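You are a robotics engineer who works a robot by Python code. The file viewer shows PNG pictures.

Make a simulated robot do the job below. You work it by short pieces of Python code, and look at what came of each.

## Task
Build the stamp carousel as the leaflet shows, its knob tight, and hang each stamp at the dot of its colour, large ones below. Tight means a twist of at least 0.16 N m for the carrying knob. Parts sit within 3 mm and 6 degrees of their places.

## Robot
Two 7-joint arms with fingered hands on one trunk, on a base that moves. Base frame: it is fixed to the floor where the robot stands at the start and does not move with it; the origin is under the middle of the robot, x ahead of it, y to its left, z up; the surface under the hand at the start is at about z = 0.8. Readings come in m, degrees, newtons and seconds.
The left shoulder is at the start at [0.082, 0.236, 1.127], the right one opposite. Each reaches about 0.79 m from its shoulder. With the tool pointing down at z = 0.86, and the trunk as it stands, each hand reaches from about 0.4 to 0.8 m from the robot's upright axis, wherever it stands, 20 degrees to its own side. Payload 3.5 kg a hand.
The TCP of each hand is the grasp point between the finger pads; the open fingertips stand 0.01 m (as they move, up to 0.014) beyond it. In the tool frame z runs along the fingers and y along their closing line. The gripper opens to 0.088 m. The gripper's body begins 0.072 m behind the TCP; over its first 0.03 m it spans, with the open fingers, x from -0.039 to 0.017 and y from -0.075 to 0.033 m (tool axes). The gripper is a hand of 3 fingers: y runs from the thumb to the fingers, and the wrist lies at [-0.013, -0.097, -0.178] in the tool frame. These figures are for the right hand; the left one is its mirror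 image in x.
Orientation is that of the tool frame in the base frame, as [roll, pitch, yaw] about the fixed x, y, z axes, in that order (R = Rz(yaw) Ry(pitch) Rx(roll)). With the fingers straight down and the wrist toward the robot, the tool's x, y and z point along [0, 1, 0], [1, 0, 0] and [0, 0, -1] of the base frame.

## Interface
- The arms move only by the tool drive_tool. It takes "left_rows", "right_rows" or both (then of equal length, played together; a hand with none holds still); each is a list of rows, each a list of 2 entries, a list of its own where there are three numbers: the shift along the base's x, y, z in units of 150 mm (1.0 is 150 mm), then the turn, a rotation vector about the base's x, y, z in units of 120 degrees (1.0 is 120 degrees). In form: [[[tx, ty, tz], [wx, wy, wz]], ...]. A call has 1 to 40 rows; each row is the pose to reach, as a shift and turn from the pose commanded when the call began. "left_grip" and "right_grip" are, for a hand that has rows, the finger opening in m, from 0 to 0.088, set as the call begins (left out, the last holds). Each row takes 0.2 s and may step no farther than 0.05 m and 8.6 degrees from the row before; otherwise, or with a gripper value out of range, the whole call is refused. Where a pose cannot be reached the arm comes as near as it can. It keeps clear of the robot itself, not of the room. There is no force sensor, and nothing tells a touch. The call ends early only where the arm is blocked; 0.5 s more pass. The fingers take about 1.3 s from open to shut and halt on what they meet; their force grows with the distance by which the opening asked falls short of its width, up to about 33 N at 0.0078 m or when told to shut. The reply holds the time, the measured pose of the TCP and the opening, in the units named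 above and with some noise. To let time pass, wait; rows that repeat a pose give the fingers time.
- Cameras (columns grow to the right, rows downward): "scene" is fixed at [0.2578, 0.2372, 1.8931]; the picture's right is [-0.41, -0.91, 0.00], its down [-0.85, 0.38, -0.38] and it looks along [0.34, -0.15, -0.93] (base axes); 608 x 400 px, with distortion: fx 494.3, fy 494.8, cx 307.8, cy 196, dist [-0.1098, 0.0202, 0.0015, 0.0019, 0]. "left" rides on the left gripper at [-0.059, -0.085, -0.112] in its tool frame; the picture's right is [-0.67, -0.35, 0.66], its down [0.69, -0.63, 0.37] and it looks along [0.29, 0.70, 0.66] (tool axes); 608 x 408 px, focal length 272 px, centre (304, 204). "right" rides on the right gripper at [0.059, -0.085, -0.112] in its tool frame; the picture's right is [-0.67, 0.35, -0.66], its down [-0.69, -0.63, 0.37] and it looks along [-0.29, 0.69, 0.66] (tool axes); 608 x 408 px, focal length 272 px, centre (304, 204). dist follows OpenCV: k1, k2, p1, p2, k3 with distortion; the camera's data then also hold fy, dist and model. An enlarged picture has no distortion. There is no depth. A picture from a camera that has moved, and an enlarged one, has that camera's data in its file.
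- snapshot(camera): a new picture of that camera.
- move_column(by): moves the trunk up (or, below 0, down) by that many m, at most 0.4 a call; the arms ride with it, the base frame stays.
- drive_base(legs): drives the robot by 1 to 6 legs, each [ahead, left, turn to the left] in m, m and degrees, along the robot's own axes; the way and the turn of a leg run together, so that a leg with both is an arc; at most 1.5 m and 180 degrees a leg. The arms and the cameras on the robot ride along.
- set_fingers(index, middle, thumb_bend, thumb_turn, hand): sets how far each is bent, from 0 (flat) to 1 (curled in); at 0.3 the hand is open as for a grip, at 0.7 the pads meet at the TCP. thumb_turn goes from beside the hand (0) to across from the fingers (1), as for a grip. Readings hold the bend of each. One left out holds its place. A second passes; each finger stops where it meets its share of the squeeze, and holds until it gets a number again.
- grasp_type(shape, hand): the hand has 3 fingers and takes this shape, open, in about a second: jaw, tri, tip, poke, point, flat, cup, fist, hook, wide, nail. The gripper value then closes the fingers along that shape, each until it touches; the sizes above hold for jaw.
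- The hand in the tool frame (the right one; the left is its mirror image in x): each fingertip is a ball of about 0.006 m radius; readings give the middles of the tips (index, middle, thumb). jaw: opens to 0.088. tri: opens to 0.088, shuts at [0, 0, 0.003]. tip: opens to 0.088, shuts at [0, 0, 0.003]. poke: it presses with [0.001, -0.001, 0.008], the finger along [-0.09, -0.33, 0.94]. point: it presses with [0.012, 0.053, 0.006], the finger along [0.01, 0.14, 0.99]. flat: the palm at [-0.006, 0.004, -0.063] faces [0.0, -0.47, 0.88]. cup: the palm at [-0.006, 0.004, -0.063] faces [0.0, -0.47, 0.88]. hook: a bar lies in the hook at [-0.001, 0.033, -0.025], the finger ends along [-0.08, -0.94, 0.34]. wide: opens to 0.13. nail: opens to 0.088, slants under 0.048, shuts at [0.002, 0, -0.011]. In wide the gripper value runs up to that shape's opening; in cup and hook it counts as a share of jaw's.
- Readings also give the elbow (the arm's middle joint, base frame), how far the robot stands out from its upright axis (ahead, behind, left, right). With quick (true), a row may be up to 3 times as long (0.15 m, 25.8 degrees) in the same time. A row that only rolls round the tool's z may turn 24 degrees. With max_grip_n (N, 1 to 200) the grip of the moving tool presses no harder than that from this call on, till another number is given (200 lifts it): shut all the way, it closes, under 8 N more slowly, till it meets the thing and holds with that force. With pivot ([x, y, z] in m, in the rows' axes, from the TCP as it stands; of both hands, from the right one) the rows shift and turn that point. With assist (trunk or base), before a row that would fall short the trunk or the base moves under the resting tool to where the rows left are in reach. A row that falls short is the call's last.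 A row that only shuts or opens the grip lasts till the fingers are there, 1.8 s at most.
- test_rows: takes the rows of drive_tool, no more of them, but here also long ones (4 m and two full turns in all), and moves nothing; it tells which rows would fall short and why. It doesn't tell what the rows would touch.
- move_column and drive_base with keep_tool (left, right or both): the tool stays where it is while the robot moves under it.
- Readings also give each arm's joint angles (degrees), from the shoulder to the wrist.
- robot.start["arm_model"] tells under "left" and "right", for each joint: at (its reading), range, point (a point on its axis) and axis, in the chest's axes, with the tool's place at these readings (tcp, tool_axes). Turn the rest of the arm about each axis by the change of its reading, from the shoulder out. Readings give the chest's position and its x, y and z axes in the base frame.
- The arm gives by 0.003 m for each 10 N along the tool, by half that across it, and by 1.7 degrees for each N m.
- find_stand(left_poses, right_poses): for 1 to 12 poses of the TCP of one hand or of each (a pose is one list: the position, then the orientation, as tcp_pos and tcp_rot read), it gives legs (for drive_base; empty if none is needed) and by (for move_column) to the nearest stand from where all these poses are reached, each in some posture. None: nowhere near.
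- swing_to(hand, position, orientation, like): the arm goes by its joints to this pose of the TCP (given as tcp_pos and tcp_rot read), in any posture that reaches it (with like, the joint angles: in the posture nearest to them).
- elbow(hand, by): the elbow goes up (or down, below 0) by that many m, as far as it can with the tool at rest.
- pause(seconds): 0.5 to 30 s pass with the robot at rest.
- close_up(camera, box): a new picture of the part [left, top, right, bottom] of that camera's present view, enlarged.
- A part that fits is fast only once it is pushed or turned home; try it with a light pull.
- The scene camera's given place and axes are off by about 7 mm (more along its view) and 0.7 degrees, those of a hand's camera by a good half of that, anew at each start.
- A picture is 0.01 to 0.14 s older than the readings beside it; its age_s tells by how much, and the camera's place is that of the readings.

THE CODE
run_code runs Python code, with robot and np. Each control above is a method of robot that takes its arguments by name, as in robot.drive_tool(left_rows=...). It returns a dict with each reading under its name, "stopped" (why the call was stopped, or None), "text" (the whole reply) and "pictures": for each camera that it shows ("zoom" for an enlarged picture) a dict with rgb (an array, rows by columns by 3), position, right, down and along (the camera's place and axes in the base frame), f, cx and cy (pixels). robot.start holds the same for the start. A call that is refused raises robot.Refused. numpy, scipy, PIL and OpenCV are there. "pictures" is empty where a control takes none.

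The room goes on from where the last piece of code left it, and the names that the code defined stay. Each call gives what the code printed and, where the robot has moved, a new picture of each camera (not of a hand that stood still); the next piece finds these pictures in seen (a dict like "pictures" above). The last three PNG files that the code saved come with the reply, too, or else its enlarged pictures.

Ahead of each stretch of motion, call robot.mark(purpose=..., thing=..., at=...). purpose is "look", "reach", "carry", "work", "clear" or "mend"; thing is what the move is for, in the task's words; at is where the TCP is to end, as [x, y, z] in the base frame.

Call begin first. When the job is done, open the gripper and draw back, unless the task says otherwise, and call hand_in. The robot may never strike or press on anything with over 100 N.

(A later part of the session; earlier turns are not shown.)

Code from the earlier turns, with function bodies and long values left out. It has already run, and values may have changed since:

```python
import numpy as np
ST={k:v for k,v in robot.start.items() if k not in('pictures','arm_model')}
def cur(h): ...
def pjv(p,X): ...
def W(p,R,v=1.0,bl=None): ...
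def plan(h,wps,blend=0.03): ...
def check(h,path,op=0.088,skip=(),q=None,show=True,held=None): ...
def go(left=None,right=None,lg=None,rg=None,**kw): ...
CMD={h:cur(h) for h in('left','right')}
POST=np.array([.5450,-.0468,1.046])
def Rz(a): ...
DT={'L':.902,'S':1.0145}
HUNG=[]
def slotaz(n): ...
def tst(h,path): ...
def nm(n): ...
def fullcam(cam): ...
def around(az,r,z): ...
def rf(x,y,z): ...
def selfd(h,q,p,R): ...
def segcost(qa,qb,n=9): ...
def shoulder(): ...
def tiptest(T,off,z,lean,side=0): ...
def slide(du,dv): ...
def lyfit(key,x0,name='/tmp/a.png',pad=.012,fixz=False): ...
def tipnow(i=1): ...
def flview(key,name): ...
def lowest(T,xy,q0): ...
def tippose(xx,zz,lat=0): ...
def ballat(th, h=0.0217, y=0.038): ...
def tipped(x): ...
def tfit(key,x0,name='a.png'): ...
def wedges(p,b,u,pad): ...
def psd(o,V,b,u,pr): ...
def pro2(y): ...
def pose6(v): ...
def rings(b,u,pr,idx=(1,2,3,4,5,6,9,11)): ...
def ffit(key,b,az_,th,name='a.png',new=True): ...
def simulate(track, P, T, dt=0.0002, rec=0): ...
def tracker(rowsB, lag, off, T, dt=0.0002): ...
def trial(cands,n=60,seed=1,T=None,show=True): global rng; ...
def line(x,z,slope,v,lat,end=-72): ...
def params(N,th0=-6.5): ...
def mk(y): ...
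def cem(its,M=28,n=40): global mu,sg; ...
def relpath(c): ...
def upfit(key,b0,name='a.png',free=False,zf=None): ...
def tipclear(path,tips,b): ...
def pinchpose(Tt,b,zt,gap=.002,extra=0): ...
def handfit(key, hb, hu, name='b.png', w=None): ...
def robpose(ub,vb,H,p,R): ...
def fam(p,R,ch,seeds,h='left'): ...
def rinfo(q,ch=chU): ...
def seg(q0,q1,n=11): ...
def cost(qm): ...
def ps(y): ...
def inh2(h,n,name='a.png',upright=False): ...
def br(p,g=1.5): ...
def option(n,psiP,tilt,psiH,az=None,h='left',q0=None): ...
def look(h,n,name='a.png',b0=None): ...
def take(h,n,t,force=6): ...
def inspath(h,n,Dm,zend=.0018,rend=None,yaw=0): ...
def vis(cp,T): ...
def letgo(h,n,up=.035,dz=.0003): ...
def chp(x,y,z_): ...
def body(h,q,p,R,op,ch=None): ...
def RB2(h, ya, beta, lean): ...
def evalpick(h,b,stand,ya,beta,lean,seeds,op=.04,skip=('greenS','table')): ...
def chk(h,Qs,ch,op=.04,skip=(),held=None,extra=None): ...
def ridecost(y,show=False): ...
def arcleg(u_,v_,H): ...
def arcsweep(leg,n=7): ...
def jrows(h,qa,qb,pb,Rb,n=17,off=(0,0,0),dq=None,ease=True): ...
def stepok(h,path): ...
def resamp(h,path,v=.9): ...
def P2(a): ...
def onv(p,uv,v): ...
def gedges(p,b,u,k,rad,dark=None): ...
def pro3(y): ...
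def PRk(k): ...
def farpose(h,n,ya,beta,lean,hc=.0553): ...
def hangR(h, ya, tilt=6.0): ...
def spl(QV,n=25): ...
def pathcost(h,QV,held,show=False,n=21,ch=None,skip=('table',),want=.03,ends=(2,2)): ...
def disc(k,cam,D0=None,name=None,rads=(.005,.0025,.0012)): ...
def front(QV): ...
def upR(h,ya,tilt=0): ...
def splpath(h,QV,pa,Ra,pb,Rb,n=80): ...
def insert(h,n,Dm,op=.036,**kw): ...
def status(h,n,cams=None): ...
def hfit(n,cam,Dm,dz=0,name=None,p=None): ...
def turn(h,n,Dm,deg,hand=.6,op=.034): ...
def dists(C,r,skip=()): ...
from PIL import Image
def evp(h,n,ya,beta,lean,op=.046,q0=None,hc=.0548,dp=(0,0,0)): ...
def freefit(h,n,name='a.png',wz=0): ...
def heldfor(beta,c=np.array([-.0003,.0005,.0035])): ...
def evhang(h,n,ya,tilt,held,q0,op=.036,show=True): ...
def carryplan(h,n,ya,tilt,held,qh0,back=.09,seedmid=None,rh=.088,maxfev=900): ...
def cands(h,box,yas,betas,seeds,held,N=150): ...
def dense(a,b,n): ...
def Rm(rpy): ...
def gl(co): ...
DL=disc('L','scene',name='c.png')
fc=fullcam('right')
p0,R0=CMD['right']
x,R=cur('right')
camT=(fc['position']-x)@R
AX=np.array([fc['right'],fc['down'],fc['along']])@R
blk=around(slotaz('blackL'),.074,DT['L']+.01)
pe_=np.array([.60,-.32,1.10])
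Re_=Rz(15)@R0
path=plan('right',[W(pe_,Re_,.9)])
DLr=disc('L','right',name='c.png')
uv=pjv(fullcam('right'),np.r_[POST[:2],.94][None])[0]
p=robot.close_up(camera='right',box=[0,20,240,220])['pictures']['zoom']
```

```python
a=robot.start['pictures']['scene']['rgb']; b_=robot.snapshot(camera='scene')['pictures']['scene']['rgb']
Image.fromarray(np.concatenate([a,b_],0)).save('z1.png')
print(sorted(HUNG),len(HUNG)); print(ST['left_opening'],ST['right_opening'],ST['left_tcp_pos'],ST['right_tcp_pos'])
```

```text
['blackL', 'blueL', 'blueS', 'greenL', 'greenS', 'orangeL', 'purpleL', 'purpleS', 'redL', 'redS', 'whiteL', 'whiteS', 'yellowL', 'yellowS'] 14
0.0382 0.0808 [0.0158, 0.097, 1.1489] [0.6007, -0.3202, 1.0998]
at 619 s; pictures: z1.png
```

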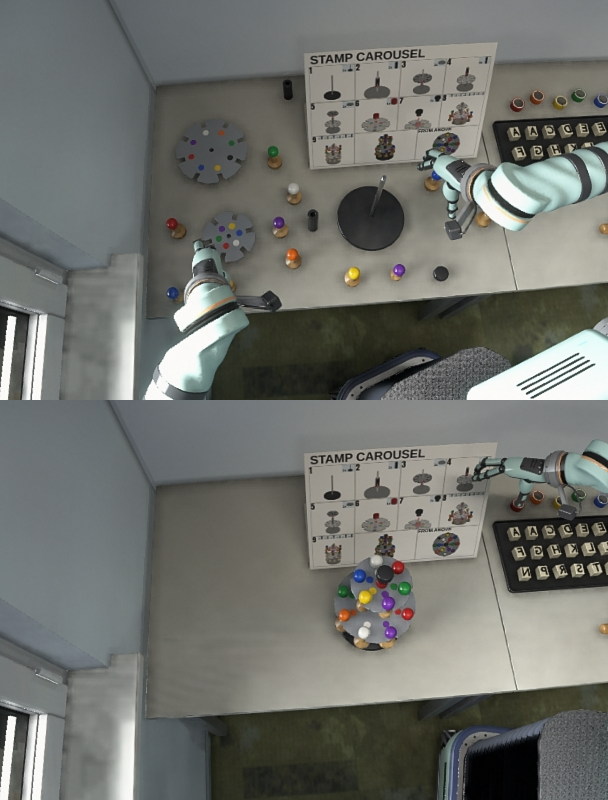

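Request:
hand_in()

```text
Handed in.
```

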